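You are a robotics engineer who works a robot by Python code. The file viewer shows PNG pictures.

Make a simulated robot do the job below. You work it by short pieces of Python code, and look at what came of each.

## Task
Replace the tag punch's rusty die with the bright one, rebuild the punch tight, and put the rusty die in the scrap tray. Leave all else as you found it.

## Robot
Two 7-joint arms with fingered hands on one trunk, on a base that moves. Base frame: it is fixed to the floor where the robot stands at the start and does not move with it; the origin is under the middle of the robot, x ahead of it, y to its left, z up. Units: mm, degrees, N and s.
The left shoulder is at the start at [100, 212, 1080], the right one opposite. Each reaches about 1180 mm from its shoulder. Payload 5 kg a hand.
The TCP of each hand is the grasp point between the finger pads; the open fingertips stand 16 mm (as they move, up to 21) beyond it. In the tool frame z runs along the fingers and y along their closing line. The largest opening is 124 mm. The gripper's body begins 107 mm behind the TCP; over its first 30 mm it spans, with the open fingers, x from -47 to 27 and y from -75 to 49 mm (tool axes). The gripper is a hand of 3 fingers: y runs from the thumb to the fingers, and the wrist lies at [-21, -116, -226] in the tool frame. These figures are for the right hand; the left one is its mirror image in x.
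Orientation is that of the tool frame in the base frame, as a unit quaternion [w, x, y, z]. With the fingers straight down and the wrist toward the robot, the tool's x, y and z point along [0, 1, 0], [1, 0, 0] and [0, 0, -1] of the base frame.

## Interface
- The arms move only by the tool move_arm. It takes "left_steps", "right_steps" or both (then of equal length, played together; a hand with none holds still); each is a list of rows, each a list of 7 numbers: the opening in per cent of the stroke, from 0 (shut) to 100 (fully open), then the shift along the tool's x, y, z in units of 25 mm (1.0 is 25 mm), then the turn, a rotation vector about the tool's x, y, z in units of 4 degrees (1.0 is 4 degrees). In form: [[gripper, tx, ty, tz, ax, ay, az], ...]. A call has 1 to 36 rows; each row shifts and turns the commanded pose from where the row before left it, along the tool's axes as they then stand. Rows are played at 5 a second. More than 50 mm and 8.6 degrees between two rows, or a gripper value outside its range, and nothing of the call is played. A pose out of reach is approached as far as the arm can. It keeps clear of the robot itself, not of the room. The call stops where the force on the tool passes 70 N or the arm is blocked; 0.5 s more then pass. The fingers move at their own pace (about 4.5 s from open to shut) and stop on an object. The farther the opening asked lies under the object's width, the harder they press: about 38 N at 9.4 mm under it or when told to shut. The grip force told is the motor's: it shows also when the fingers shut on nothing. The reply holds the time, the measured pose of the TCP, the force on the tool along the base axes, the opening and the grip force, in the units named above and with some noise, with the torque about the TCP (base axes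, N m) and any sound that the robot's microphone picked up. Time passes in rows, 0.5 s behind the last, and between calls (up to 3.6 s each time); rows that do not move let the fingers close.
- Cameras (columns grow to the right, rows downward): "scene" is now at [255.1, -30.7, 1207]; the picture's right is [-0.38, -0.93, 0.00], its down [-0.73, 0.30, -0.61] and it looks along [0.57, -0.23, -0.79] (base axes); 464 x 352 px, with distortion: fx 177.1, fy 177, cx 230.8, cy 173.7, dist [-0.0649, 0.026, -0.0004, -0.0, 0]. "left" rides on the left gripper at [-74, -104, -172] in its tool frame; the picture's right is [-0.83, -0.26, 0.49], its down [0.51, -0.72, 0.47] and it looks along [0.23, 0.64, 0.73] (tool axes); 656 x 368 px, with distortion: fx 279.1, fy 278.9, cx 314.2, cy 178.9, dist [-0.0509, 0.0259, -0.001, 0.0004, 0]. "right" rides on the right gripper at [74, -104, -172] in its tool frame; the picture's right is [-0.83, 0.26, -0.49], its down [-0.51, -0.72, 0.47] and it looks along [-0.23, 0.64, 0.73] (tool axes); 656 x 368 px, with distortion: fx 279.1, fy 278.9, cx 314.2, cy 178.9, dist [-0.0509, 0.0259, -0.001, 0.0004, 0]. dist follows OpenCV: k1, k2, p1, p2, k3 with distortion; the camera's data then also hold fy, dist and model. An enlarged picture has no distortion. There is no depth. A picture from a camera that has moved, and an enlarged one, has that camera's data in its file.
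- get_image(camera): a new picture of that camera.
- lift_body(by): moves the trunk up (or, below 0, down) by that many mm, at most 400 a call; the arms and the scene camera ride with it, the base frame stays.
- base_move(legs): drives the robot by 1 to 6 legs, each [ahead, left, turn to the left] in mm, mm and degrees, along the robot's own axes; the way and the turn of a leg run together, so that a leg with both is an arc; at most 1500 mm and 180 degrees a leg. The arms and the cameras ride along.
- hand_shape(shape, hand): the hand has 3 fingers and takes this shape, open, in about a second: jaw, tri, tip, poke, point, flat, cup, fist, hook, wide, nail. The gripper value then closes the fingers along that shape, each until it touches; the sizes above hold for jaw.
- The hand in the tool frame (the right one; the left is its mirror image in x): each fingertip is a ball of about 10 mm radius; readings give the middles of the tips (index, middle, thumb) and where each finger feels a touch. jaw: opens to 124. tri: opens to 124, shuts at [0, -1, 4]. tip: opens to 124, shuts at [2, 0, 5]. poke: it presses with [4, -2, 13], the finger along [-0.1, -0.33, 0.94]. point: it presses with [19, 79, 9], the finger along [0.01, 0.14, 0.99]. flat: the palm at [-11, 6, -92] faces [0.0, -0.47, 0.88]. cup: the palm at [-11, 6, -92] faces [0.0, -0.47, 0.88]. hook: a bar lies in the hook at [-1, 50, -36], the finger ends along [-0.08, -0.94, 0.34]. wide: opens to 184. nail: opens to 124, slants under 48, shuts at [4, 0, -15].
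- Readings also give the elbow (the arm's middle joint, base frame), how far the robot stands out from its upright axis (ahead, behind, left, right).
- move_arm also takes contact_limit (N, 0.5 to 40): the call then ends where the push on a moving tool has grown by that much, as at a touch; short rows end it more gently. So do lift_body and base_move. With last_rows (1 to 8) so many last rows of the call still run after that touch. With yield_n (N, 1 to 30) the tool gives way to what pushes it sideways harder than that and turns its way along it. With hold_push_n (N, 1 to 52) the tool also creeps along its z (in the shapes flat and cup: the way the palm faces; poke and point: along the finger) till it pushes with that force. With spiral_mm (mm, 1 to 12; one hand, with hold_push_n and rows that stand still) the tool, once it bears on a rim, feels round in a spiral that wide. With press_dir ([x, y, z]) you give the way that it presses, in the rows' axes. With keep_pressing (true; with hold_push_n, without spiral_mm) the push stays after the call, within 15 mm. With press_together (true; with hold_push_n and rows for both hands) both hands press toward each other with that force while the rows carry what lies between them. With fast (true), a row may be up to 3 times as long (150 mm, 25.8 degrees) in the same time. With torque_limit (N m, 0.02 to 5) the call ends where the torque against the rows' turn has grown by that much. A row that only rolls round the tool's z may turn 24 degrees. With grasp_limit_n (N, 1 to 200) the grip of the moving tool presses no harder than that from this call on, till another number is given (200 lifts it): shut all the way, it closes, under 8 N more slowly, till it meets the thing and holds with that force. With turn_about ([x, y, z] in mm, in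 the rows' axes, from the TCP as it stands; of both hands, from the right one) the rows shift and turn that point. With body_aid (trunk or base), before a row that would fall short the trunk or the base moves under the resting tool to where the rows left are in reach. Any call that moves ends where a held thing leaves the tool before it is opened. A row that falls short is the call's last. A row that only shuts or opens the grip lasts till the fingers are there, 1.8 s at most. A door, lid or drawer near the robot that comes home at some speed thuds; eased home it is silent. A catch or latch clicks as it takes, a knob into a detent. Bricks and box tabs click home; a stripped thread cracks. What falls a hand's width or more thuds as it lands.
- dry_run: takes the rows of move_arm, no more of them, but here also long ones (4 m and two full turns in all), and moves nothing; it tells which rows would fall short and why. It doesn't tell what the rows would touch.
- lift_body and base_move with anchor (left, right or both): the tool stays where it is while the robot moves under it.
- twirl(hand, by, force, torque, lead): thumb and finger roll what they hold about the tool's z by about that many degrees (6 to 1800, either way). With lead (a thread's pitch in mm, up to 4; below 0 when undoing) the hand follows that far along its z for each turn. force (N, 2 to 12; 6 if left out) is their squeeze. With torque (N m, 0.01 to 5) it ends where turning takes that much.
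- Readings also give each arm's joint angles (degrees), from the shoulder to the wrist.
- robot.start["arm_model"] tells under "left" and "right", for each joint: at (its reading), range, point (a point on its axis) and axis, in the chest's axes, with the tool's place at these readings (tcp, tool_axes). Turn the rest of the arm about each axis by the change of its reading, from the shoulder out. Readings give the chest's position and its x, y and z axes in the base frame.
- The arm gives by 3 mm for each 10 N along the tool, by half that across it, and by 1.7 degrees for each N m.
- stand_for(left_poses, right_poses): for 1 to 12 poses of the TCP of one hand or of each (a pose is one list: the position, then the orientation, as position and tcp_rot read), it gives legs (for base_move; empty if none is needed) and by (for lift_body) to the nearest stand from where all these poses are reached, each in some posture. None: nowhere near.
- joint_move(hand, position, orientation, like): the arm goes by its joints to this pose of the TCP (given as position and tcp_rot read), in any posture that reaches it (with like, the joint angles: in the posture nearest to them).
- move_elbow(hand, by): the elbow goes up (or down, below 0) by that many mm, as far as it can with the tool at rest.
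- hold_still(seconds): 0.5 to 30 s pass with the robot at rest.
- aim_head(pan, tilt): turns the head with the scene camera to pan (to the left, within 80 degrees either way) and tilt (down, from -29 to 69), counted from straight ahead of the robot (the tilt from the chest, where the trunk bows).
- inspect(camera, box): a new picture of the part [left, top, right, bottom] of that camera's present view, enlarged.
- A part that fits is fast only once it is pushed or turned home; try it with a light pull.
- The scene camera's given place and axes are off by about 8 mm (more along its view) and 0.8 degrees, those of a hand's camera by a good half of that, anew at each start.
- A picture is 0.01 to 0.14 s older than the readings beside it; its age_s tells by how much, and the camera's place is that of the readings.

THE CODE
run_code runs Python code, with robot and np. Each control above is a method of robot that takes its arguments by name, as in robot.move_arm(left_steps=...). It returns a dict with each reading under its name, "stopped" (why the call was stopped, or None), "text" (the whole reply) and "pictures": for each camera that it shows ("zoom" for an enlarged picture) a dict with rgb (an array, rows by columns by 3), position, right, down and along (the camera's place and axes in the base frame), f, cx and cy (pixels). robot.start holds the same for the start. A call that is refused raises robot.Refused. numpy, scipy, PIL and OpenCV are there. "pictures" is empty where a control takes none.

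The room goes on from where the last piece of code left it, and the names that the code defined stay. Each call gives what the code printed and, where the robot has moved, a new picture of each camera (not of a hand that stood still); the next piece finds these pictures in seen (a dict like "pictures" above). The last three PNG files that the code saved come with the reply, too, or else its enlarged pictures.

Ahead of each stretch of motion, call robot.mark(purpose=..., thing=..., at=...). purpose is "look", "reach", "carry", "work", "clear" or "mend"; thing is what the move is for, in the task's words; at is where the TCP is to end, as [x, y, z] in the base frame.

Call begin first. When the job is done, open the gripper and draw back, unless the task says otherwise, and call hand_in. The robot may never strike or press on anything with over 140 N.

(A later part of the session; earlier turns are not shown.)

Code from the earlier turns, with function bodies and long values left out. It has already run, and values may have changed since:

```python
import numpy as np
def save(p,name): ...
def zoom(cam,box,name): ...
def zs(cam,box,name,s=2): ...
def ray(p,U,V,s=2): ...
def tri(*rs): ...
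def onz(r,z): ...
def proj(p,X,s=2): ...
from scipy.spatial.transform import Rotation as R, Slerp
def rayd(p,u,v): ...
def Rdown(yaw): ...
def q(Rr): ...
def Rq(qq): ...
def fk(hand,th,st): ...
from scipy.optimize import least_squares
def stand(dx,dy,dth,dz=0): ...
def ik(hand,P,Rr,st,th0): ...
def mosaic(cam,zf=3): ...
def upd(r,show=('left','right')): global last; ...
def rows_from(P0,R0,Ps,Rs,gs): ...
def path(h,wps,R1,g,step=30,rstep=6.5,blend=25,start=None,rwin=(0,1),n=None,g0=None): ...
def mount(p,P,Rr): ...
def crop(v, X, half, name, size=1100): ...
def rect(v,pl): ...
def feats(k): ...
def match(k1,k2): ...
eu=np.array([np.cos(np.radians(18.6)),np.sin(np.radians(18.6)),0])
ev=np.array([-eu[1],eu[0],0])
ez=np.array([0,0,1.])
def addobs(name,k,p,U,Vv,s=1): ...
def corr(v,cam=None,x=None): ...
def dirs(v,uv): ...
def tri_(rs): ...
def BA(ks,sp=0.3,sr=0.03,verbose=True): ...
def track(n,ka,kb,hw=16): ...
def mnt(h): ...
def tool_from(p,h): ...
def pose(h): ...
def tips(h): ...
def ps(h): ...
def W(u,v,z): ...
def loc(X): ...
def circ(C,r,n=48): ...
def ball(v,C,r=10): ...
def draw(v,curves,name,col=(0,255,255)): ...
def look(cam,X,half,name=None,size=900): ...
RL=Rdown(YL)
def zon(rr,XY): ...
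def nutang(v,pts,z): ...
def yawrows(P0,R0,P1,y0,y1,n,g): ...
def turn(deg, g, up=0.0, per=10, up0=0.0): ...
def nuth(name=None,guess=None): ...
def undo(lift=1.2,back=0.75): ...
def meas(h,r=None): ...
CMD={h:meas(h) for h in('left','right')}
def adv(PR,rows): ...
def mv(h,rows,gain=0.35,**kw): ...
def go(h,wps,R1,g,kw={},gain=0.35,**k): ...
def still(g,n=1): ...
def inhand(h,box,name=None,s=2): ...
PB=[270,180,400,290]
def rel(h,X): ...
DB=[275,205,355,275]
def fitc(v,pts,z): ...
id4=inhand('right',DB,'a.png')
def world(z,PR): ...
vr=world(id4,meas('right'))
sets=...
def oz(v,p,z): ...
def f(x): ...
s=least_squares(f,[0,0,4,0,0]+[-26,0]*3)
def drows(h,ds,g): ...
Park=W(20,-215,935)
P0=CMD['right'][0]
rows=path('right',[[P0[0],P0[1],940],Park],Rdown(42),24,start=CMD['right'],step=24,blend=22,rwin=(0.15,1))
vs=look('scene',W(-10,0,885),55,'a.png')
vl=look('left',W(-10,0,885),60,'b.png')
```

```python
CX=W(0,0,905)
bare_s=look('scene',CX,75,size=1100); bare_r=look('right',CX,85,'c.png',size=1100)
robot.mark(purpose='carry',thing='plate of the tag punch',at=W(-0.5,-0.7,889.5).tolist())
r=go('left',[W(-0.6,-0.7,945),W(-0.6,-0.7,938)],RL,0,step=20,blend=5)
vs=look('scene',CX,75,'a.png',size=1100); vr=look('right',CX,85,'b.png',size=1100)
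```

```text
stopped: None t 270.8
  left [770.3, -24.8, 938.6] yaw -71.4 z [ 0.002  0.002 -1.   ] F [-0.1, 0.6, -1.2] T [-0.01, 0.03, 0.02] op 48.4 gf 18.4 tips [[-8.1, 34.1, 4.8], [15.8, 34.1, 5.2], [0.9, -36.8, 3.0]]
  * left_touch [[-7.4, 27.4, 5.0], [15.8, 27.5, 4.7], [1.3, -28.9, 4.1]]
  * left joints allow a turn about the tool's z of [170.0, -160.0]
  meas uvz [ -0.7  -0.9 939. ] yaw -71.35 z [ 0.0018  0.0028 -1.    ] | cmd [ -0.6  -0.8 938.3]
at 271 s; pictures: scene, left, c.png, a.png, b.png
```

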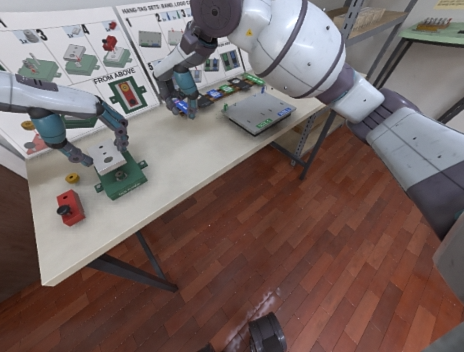

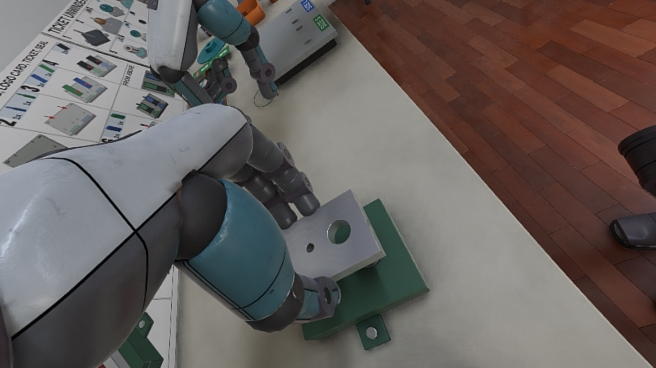

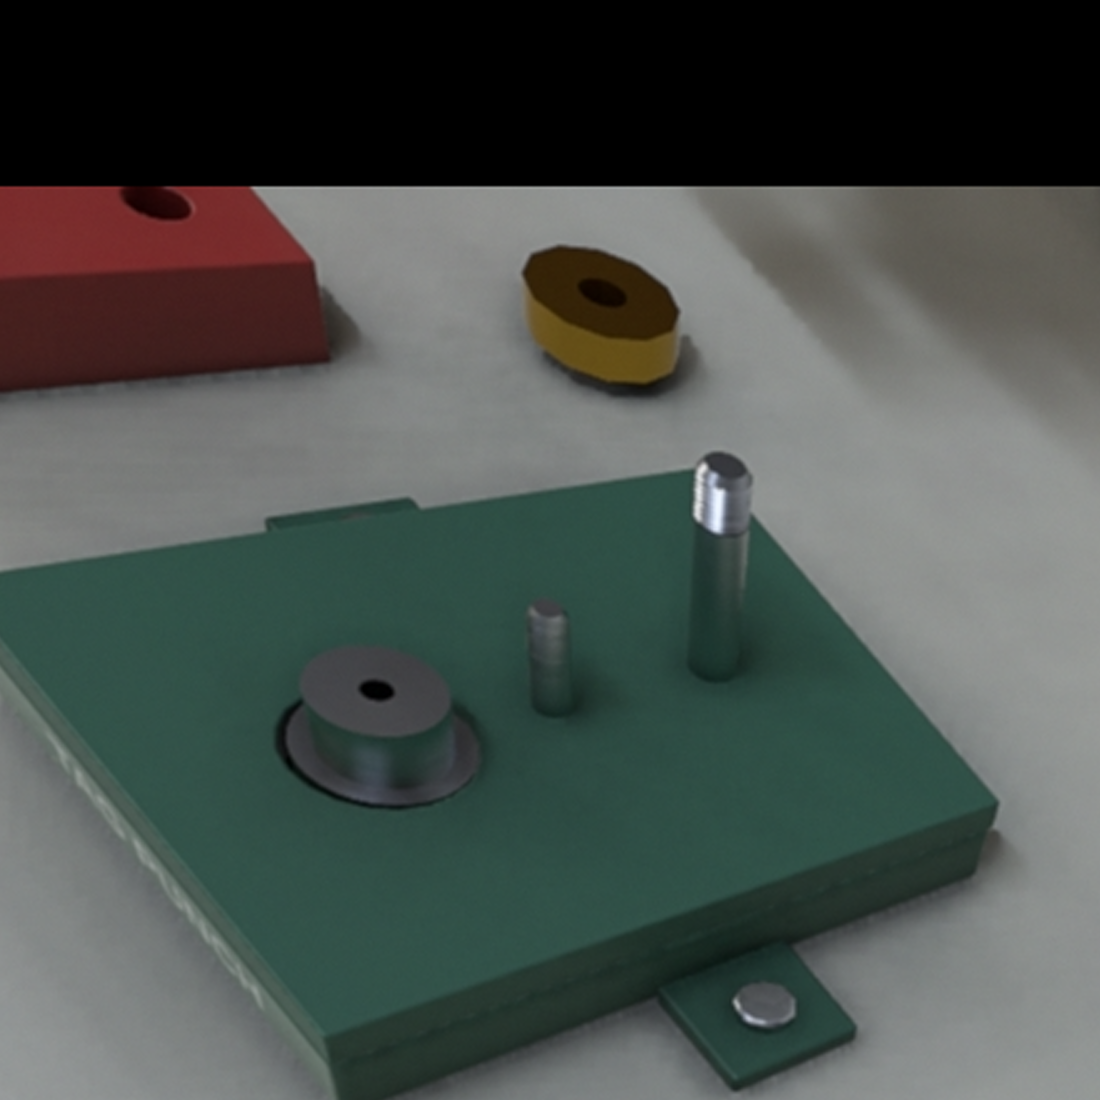

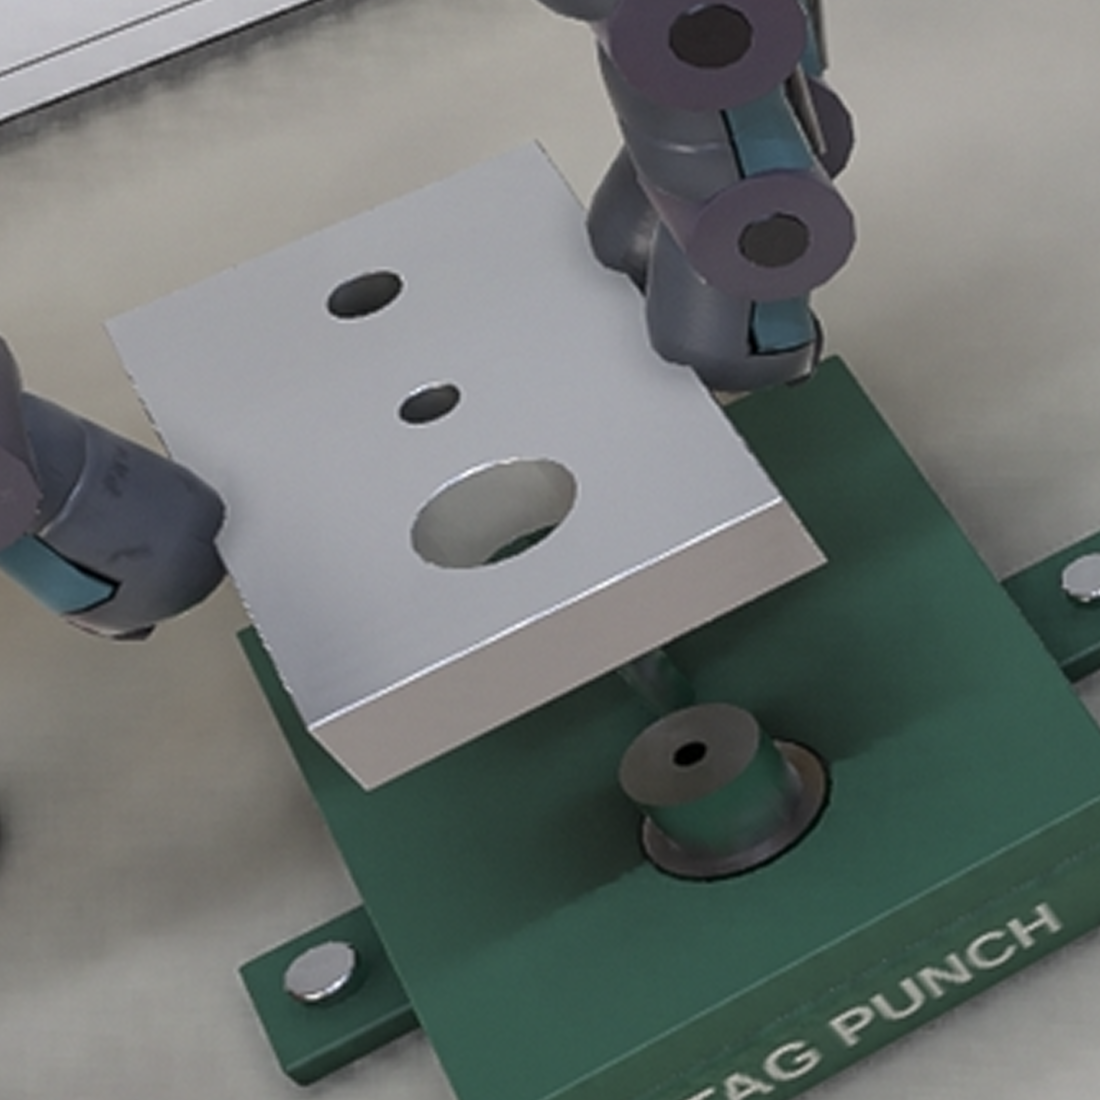

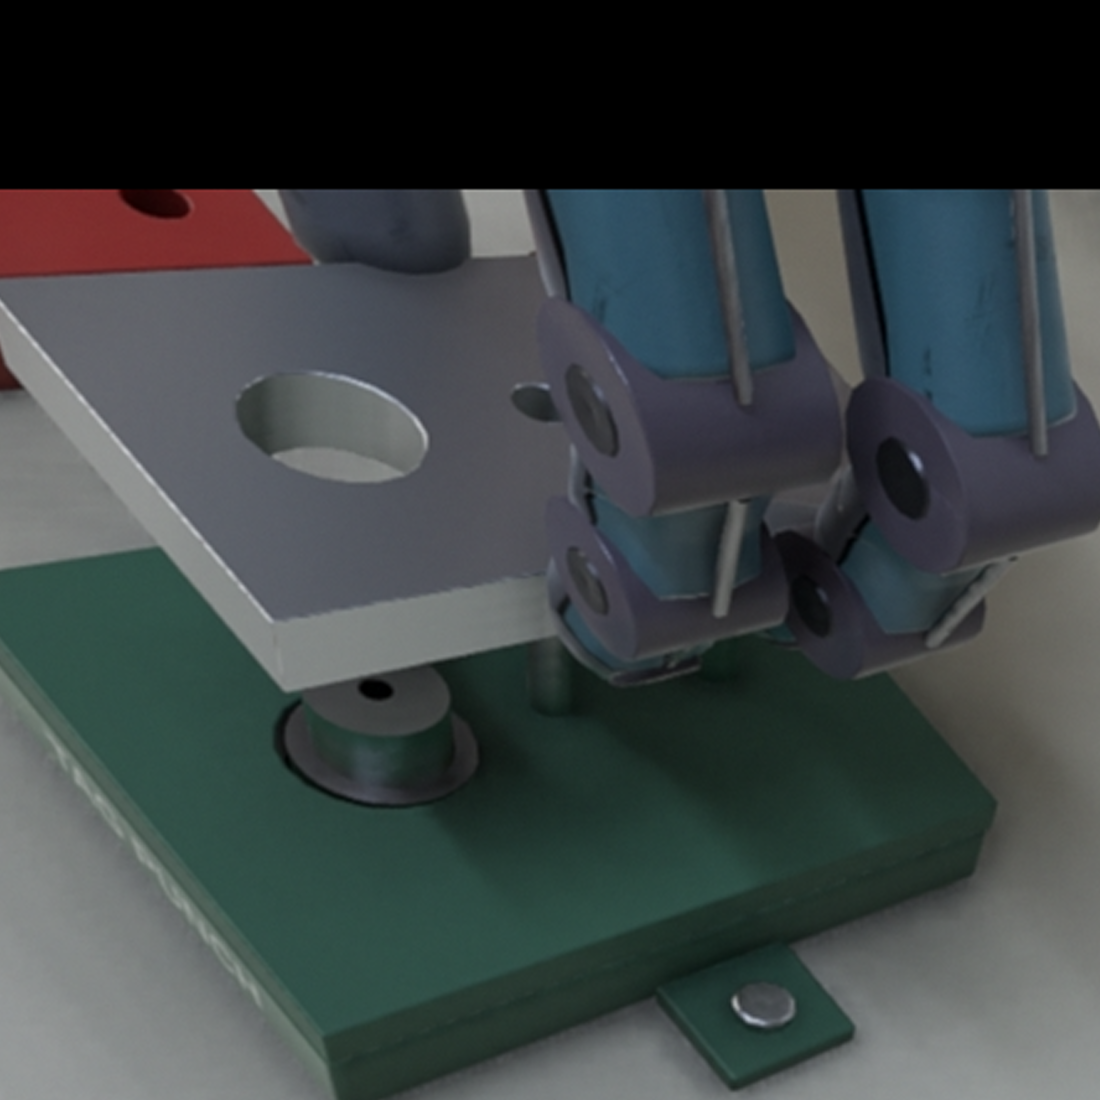

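```python
ST=dict(BL=(56.8,44.8,872.1),BR=(56.9,-44.7,872.1),FR=(-57.5,-44.7,872.1),FL=(-57.4,44.8,872.1),bL=(2.2,57.2,856.6),bR=(2.1,-57.1,856.4),stud=(28.1,0.1,917),pin=(0.1,0,894.5),die=(-25.6,0.25,884))
def reg(v,pts):
    def f(x): 
        c=corr(v,x=np.r_[0,0,0,x]); return np.r_[np.concatenate([proj(c,W(*ST[k]),1)-p for k,p in pts.items()]),x[2]*10]
    s=least_squares(f,np.zeros(3)); print('reg',s.x.round(3),s.fun.round(1)); return corr(v,x=np.r_[0,0,0,s.x])
def fitpose(obs,x0,wr=0.):
    def X(x,m): return W(*(x[:3]+R.from_rotvec(np.radians(x[3:])).apply(m)))
    f=lambda x: np.r_[np.concatenate([proj(v,X(x,m),1)-p for v,m,p in obs]),x[3:]*wr]
    s=least_squares(f,np.array(x0,float)); sd=np.sqrt(np.diag(np.linalg.inv(s.jac.T@s.jac)))
    print('pose',s.x.round(2),'+-',sd.round(2),'res',s.fun.round(1)); return s.x,lambda m: loc(X(s.x,np.array(m,float)))
a_=reg(vs,dict(BL=(237,633),BR=(835,354),bL=(320,968),die=(689,754)))
b_=reg(vr,dict(FR=(326,1037),BR=(997,801),bR=(763,1001),die=(375,688),stud=(723,466),pin=(546,607)))
x,fX=fitpose([(a_,(28,0,0),(365,295)),(a_,(0,0,0),(430,402)),(a_,(-26,0,0),(494,513)),(a_,(46,28,0),(104,324)),(a_,(46,-28,0),(537,140)),(a_,(-48,28,0),(311,728)),(a_,(-48,-28,0),(782,497)),(a_,(-48,28,-12),(368,792)),(a_,(-48,-28,-12),(826,560)),
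 (b_,(-26,0,0),(332,427)),(b_,(-48,-28,0),(274,622)),(b_,(-48,-28,-12),(286,692))],[0,0,933,0,0,0])
print(fX((28,0,-12)),fX((0,0,-12)),fX((-26,0,-12)))
vl=look('left',W(-15,0,915),65,'a.png',size=1100)
```

```text
reg [-0.086 -0.005  0.094] [-1.5  0.   0.6 -1.9 -2.4 -0.2  4.1  2.   0.9]
reg [0.162 0.155 0.084] [-0.5 -2.2  0.7  0.5  1.7  0.5 -3.1  2.6  1.4 -0.4  0.6 -0.9  0.8]
pose [  0.56   0.07 932.43   0.07   0.88   0.6 ] +- [0.07 0.04 0.07 0.11 0.07 0.06] res [ 0.4  0.2  0.3  1.8  0.7 -1.3 -1.5  0.5  0.3 -0.9 -3.4  1.   0.9 -0.8  1.3  0.1  3.3  1.2  2.4 -1.  -1.1 -1.6  0.3  0.1  0.   0.   0. ]
[ 28.37659402   0.37728494 919.9993784 ] [  0.38142443   0.08147413 920.4271352 ] [-25.61409018  -0.19320733 920.82433794]
at 271 s; pictures: a.png
```

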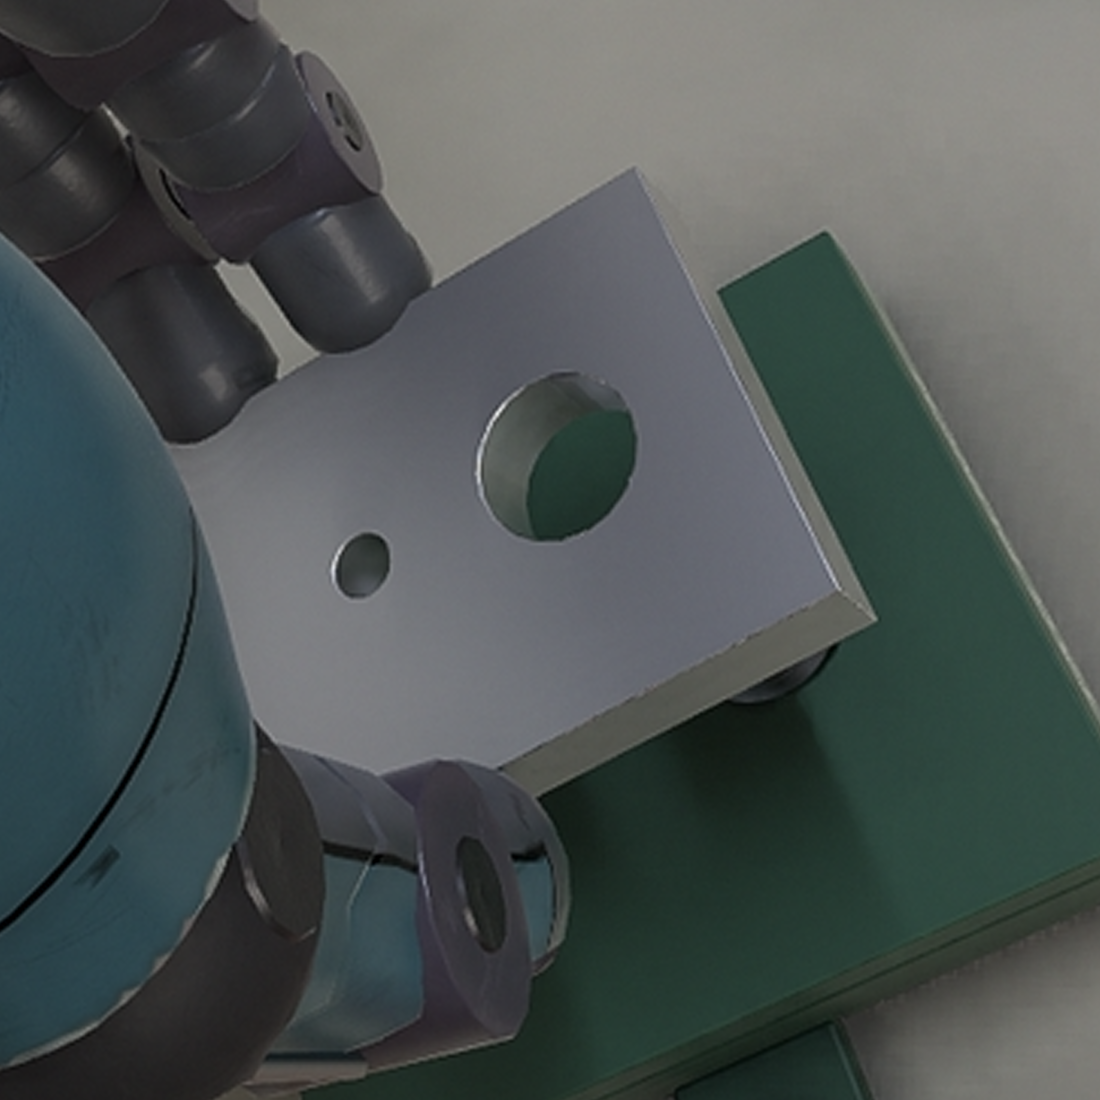

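```python
def Rloc(a): return R.from_rotvec(np.radians(a[0]*eu+a[1]*ev+a[2]*ez))
def descend(h,du,dv,rot,dzs,g=0):
    P0,R0=CMD[h]; R1=Rloc(rot)*R0; P1=P0+du*eu+dv*ev
    return rows_from(P0,R0,[P1-ez*z for z in np.cumsum(dzs)],[R1]*len(dzs),[g]*len(dzs))
r=mv('left',descend('left',-0.4,0,(0,-0.7,-0.6),[0.5,1.5,2,3,4,4,4,4,3,3,3,3,2,2,3,3,3,2,2,2]),contact_limit=5)
vs=look('scene',W(0,0,885),70,'a.png'); vl=look('left',W(0,0,885),65,'b.png'); vr=look('right',W(0,0,885),85,'c.png')
```

```text
stopped: stopped in row 9 (left hand): the force on the tool changed by as much as was asked; the commanded pose now lies on the row's line, as far along as the tool got t 273.1
  left [769.5, -25.1, 921.2] yaw -71.8 z [ 0.013  0.01  -1.   ] F [-1.9, -1.2, -1.8] T [-0.01, 0.06, 0.05] op 48.8 gf 18.0 tips [[-8.1, 34.1, 4.8], [15.8, 34.1, 5.2], [0.5, -36.6, 5.0]]
  * left_touch [[-7.9, 26.8, 5.8], [16.3, 26.0, 5.6], [-0.2, -28.8, 5.0]]
  * left joints allow a turn about the tool's z of [180.0, -160.0]
  * stopped in row 9 (left hand) the force on the tool changed by as much as was asked; the commanded pose now lies on the row's line, as far along as the tool got
  meas uvz [ -1.2  -0.8 921.6] yaw -71.83 z [ 0.0123  0.0097 -0.9999] | cmd [ -1.2  -0.8 921.6]
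at 273 s; pictures: scene, left, a.png, b.png, c.png
```

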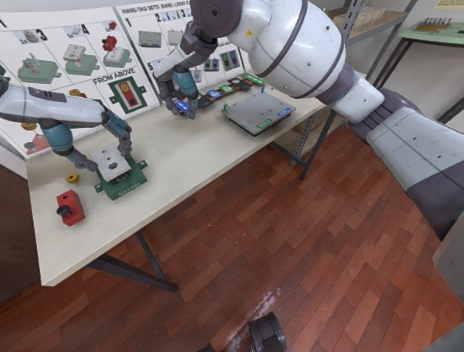

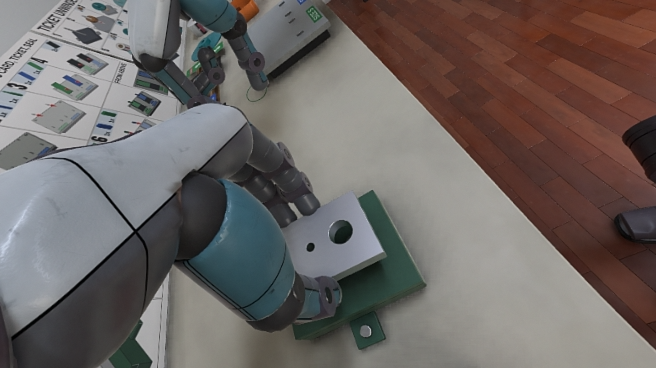

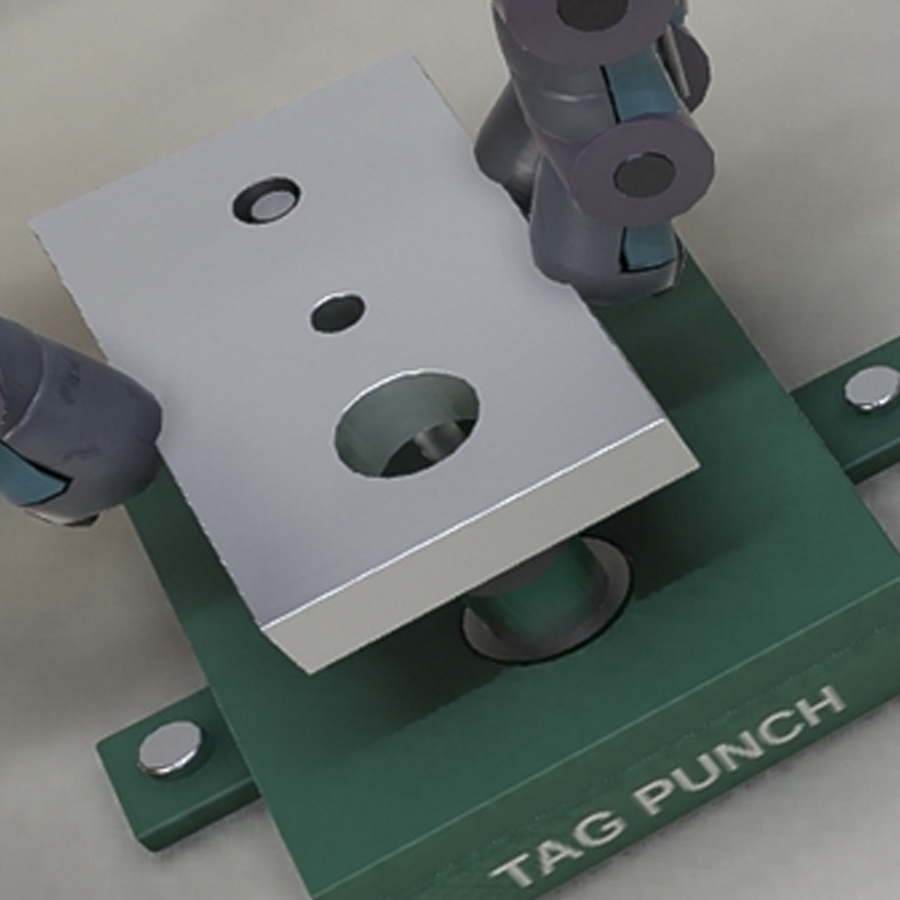

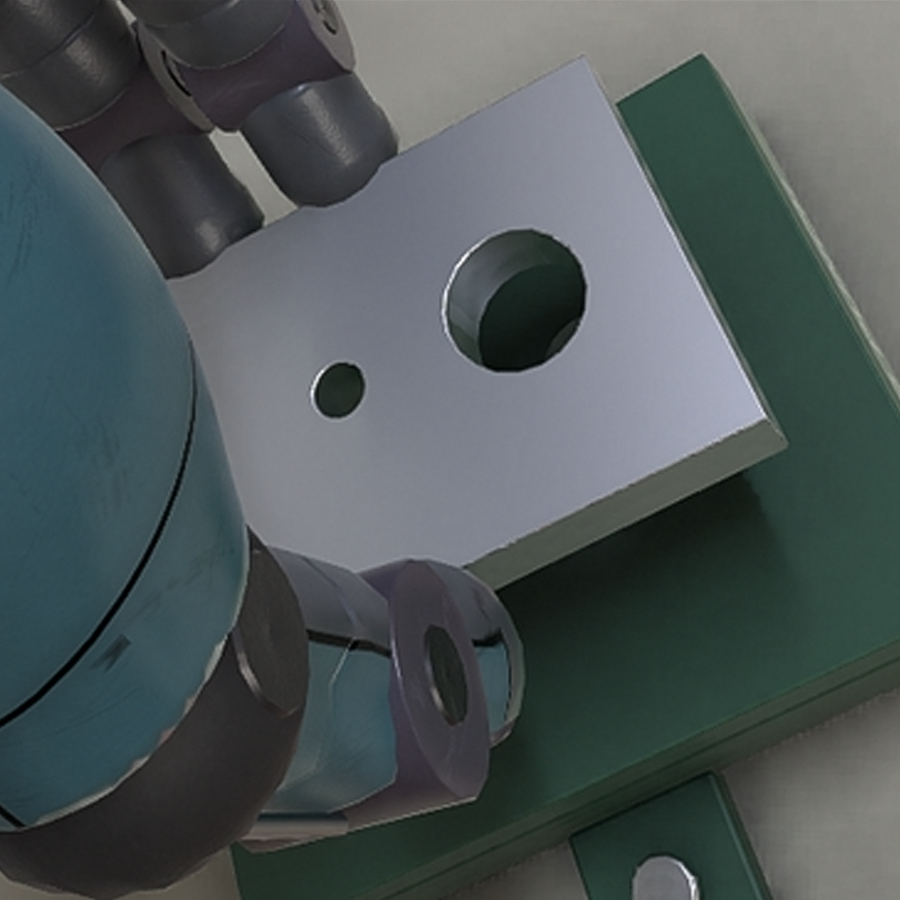

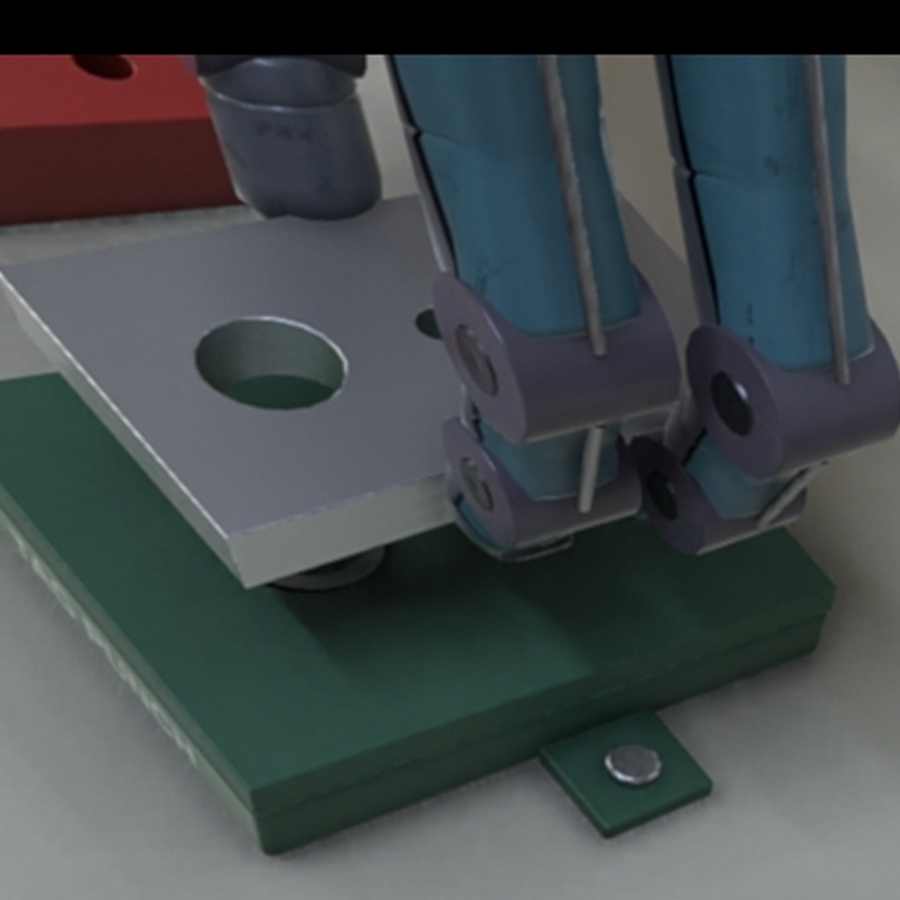

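```python
a_=reg(vs,dict(bL=(170,746),bR=(872,385),stud=(272,207)))
b_=reg(vr,dict(FR=(251,791),BR=(836,587),bR=(633,762)))
x,fX=fitpose([(a_,(28,0,0),(266,200)),(a_,(0,0,0),(337,312)),(a_,(-26,0,0),(407,423)),(a_,(46,28,0),(30,222)),(a_,(46,-28,0),(408,52)),(a_,(-48,28,0),(262,629)),(a_,(-48,-28,0),(664,419)),(a_,(-48,28,-12),(308,674)),(a_,(-48,-28,-12),(699,465)),
 (b_,(-26,0,0),(271,363)),(b_,(-48,-28,0),(229,539)),(b_,(-48,-28,-12),(246,588))],[0,0,915,0,0,0])
print(fX((28,0,0)),fX((28,0,-12)),fX((0,0,-12)),fX((-26,0,-12)))
```

```text
reg [-0.084 -0.012  0.15 ] [-1.8  0.1  0.5 -1.   1.5  0.7  1.5]
reg [0.201 0.192 0.081] [-0.1 -0.7 -0.   0.9  0.2 -0.3  0.8]
pose [  0.23  -0.04 915.86  -0.45  -5.     0.69] +- [0.09 0.05 0.08 0.15 0.09 0.07] res [ 1.   2.1  0.6  1.5 -0.1 -0.2 -2.7 -0.2  1.5 -2.  -2.3  0.   1.4 -1.8  0.8  1.3  2.6  1.2  2.1 -0.6 -1.3 -2.2  0.9 -0.1 -0.  -0.   0. ]
[ 28.11650208   0.30938856 918.30306685] [ 29.16393843   0.22116698 906.34919325] [  1.27273073  -0.12569368 903.90783699] [-24.62624786  -0.44777858 901.64086332]
at 273 s; pictures: none, as the robot has not moved
```

```python
def to_pose(h,x,xt,n,g=0):
    P0,R0=CMD[h]; Ro=Rloc(x[3:]); Rt=Rloc(xt[3:]); dR=Rt*Ro.inv()
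    P1=W(*xt[:3])+dR.apply(P0-W(*x[:3]))
    return path(h,[P1],dR*R0,g,start=CMD[h],n=n)
robot.mark(purpose='mend',thing='plate of the tag punch',at=W(-0.5,-0.7,924.5).tolist())
r=mv('left',to_pose('left',x,[0.0,0.1,919,0,0,0],4),gain=0,contact_limit=6)
vs=look('scene',W(0,0,885),70,'a.png'); vr=look('right',W(0,0,885),85,'b.png')
```

```text
stopped: None t 274.3
  left [771.2, -25.3, 923.8] yaw -72.5 z [-0.071 -0.013 -0.997] F [0.2, -0.2, -1.8] T [-0.04, -0.01, -0.04] op 48.8 gf 18.4 tips [[-8.1, 34.1, 4.8], [15.8, 34.1, 5.2], [0.4, -36.9, 2.6]]
  * left_touch [[-7.1, 26.9, 4.9], [16.1, 25.7, 5.2], [-0.1, -29.0, 4.3]]
  * left joints allow a turn about the tool's z of [170.0, -180.0]
  meas uvz [ -0.1  -1.8 923.7] yaw -72.49 z [-0.0707 -0.0129 -0.9974] | cmd [ -1.   -0.7 924.9]
at 274 s; pictures: scene, left, a.png, b.png
```

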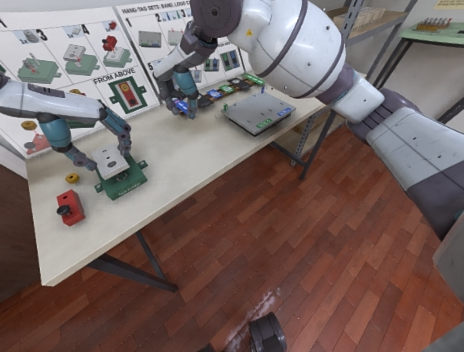

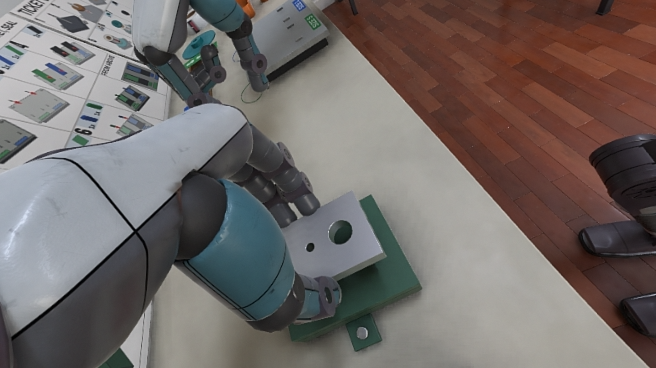

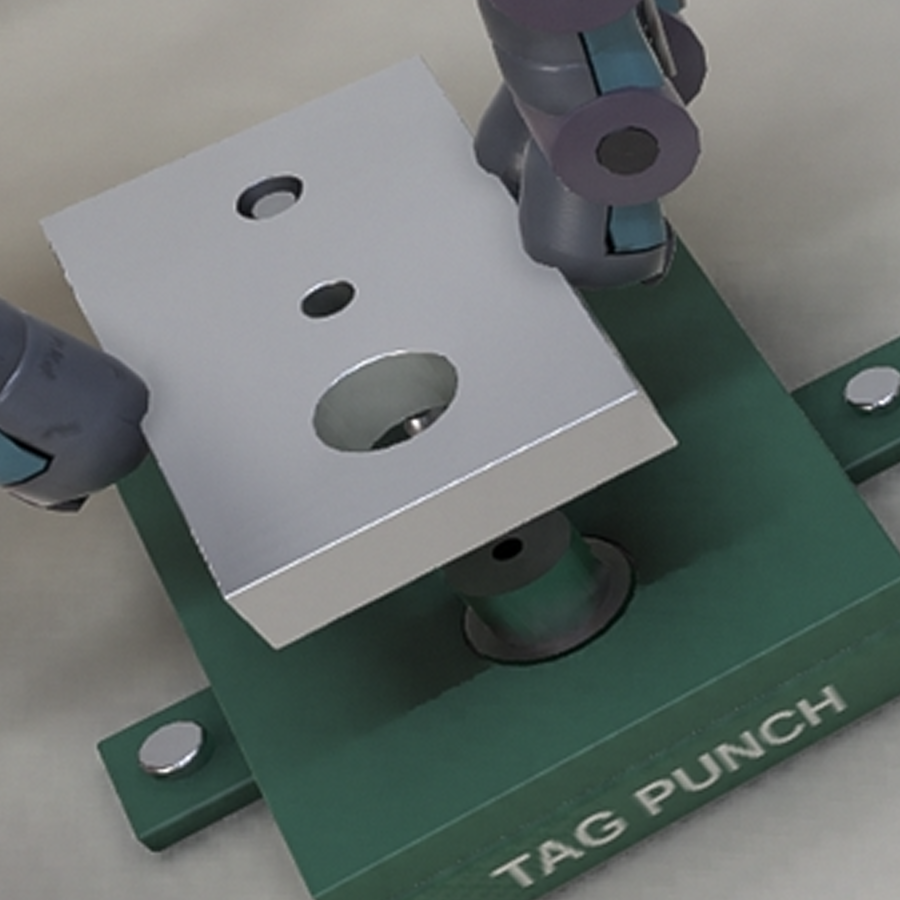

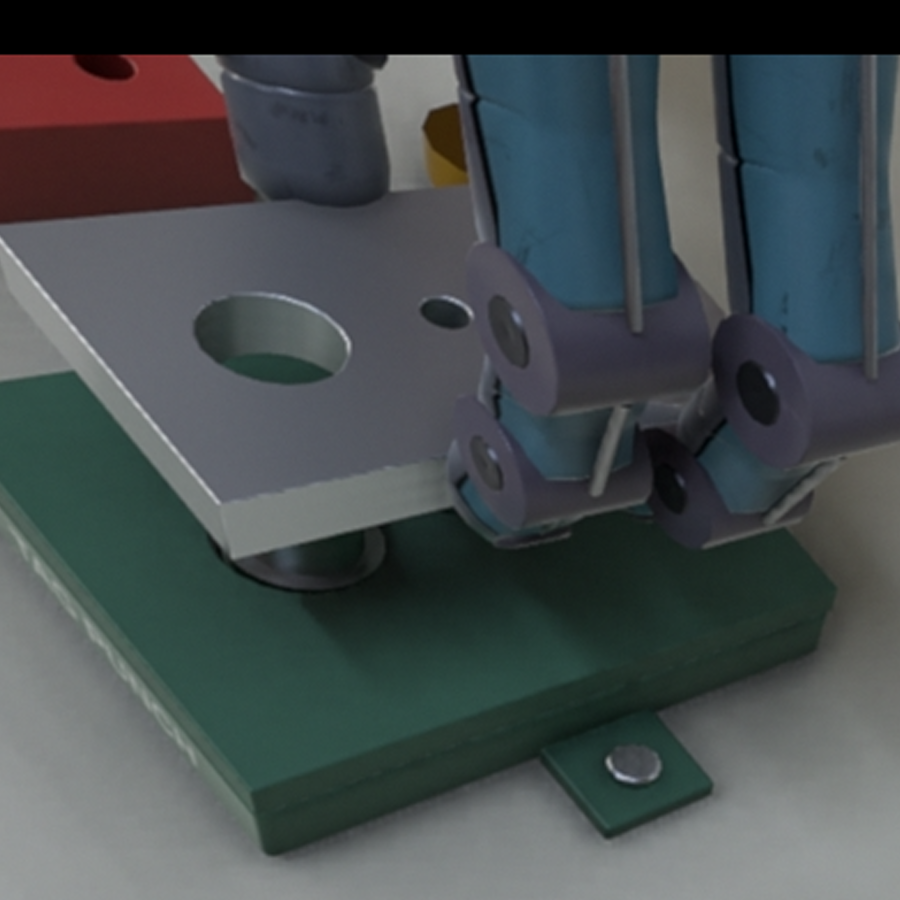

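```python
a_=reg(vs,dict(bL=(171,745),bR=(873,385),stud=(273,206),die=(508,549)))
b_=reg(vr,dict(FR=(251,791),BR=(836,587),bR=(633,762)))
x,fX=fitpose([(a_,(28,0,0),(269,198)),(a_,(0,0,0),(328,298)),(a_,(-26,0,0),(386,401)),(a_,(46,28,0),(40,221)),(a_,(46,-28,0),(419,56)),(a_,(-48,28,0),(226,598)),(a_,(-48,-28,0),(637,392)),(a_,(-48,28,-12),(276,650)),(a_,(-48,-28,-12),(677,443)),
 (b_,(-26,0,0),(272,338)),(b_,(0,0,0),(447,312)),(b_,(-48,-28,0),(219,502)),(b_,(-48,-28,-12),(230,559))],[0,0,915,0,0,0])
print(fX((28,0,0)),fX((28,0,-12)),fX((0,0,-12)),fX((-26,0,-12)))
v=crop(bare_r,W(28,0,907),15,'a.png',700)
```

```text
reg [-0.092 -0.017  0.116] [-2.7 -0.6 -0.2 -2.1  1.1  0.1  2.   2.3  1.2]
reg [0.203 0.189 0.078] [-0.2 -0.6  0.1  0.8  0.2 -0.3  0.8]
pose [  1.03   0.05 917.94  -0.55  -0.04  -0.28] +- [0.08 0.05 0.08 0.13 0.08 0.06] res [ 0.7 -0.3 -0.3  1.6 -0.9 -0.6 -1.2  0.9  1.  -2.1 -3.   0.6  1.2 -2.4  0.4  1.   1.6  1.1  0.8 -0.2 -1.2  1.5 -0.4  0.5  1.  -0.4 -0.  -0.  -0. ]
[ 29.03111178  -0.08403496 917.96075708] [ 29.03999754  -0.19840801 905.96130543] [  1.04034757  -0.0601502  905.93925348] [-24.9593274    0.06823205 905.91877667]
at 274 s; pictures: a.png
```

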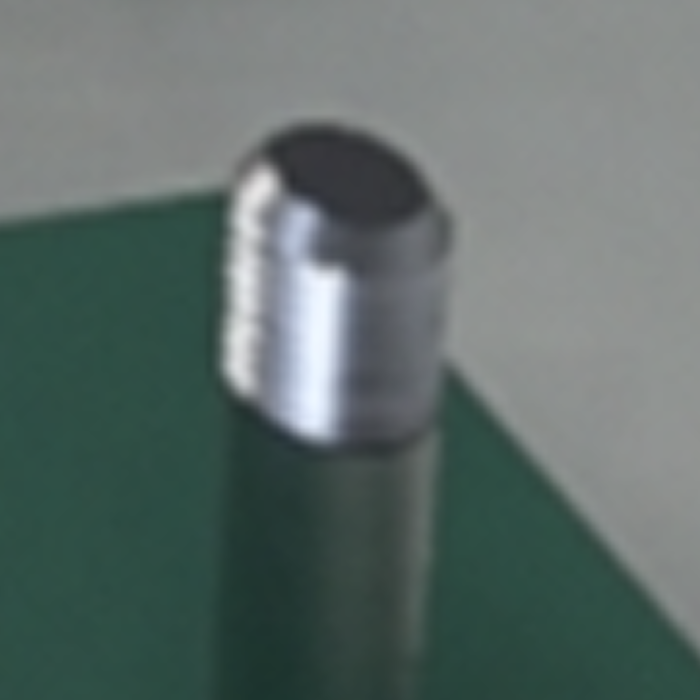

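```python
robot.mark(purpose='carry',thing='plate of the tag punch',at=W(-0.9,-0.7,889.5).tolist())
r=mv('left',descend('left',-0.95,0.15,(0.3,0,0.1),[0.1,0.4,1,1.5,2,2,2]),gain=0,contact_limit=3)
vs=look('scene',W(0,0,885),70,'a.png'); vr=look('right',W(0,0,885),85,'b.png')
```

```text
stopped: None t 276.1
  left [770.9, -26.0, 914.3] yaw -72.5 z [-0.08  -0.008 -0.997] F [0.3, -0.4, -1.8] T [0.02, -0.02, -0.02] op 48.8 gf 17.9 tips [[-8.1, 34.1, 4.8], [15.8, 34.1, 5.2], [0.4, -36.9, 2.6]]
  * left_touch [[-8.0, 26.5, 4.6], [16.0, 27.4, 4.8], [0.4, -29.1, 4.3]]
  * left joints allow a turn about the tool's z of [170.0, -180.0]
  meas uvz [ -0.9  -1.8 913.9] yaw -72.54 z [-0.0803 -0.0092 -0.9967] | cmd [ -1.9  -0.5 915.9]
at 276 s; pictures: scene, left, a.png, b.png
```

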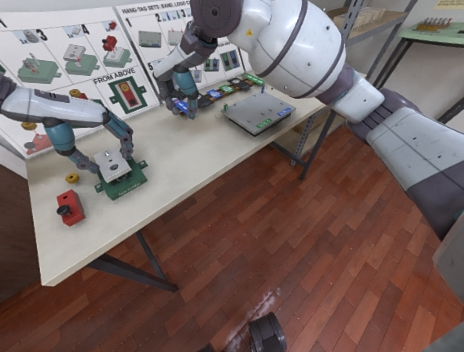

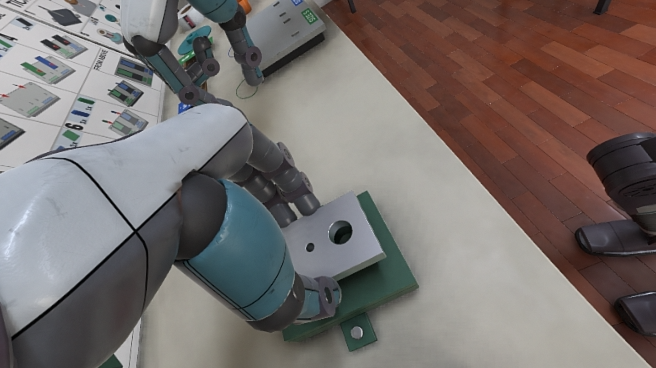

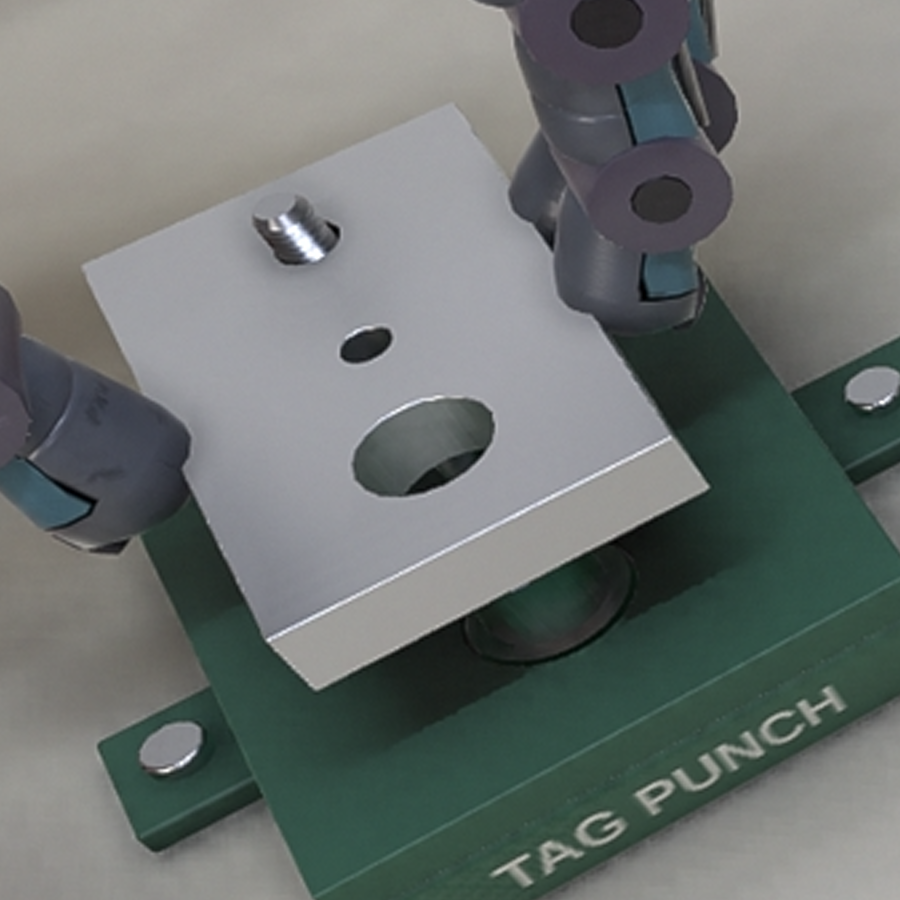

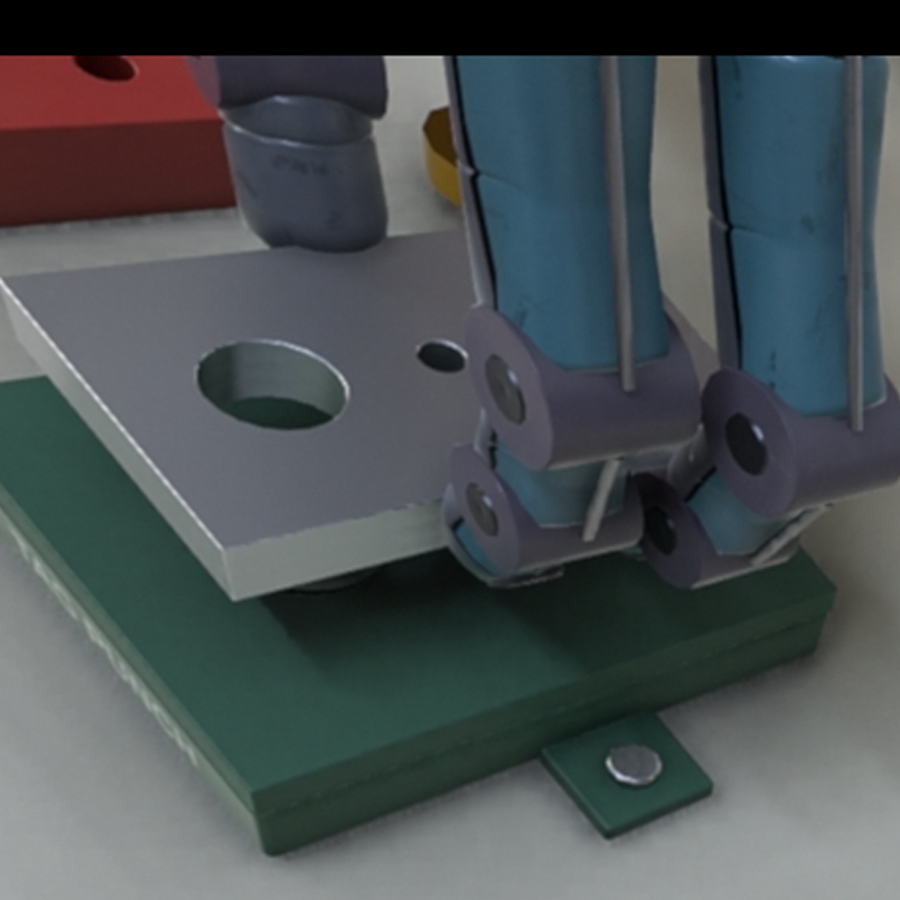

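```python
a_=reg(vs,dict(bL=(171,746),bR=(873,385),stud=(274,207)))
b_=reg(vr,dict(FR=(252,792),BR=(837,588),bR=(634,763)))
x,fX=fitpose([(a_,(0,0,0),(366,344)),(a_,(-26,0,0),(423,446)),(a_,(46,28,0),(82,267)),(a_,(46,-28,0),(452,102)),(a_,(-48,28,0),(269,641)),(a_,(-48,-28,0),(671,436)),(a_,(-48,28,-12),(317,691)),(a_,(-48,-28,-12),(709,486)),
 (b_,(-26,0,0),(272,385)),(b_,(0,0,0),(442,356)),(b_,(-48,-28,0),(224,548)),(b_,(-48,-28,-12),(234,601))],[0,0,915,0,0,0])
print(fX((28,0,-12)),fX((0,0,-12)),fX((-26,0,-12)))
assert np.abs(x[:2]).max()<1.5 and np.abs(x[3:]).max()<1.5
r=mv('left',descend('left',0.8*(0.25-x[0]),0.8*(0.1-x[1]),-0.7*x[3:],[0.2,0.8,1.5,1.5,2,2,2,1.5,1.5,1.5,2,2,2,2,1.5,1.5,1.5,1.5]),gain=0,contact_limit=3.5)
vs=look('scene',W(0,0,885),70,'a.png'); vr=look('right',W(0,0,885),85,'b.png'); vl=look('left',W(0,0,885),65,'c.png')
```

```text
reg [-0.072 -0.031  0.132] [-1.6 -0.1  0.6 -0.8  1.1  0.7  1.3]
reg [0.242 0.162 0.08 ] [-0.1 -0.6 -0.   0.9  0.2 -0.3  0.8]
pose [  0.05  -0.11 909.14  -0.36   0.08  -0.15] +- [0.08 0.05 0.08 0.14 0.09 0.07] res [-0.3  1.   0.5 -0.8 -2.1  1.1  1.6 -1.2 -2.5  0.9  1.6 -1.9  0.6  1.5  2.3  0.9  2.4 -1.2  0.8  0.7 -1.5 -0.4  0.1 -0.9 -0.   0.  -0. ]
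[ 28.03625521  -0.2613099  897.10764296] [  0.03637609  -0.18783683 897.14467438] [-25.96351166  -0.11961184 897.1790607 ]
stopped: stopped in row 18 (left hand): the force on the tool changed by as much as was asked; the commanded pose now lies on the row's line, as far along as the tool got t 280.1
  left [770.3, -25.7, 892.4] yaw -72.4 z [-0.077 -0.002 -0.997] F [1.4, 0.1, -1.8] T [0.0, 0.01, 0.0] op 48.2 gf 17.8 tips [[-7.5, 33.0, 5.9], [14.8, 33.9, 4.1], [0.8, -37.2, 4.0]]
  * left_touch [[-7.9, 26.7, 5.8], [14.5, 26.9, 4.0], [0.6, -28.7, 4.6]]
  * left joints allow a turn about the tool's z of [170.0, -180.0]
  * stopped in row 18 (left hand) the force on the tool changed by as much as was asked; the commanded pose now lies on the row's line, as far along as the tool got
  meas uvz [ -1.   -0.9 891.7] yaw -72.44 z [-0.0766 -0.0012 -0.9971] | cmd [ -1.   -0.9 891.7]
at 280 s; pictures: scene, left, a.png, b.png, c.png
```

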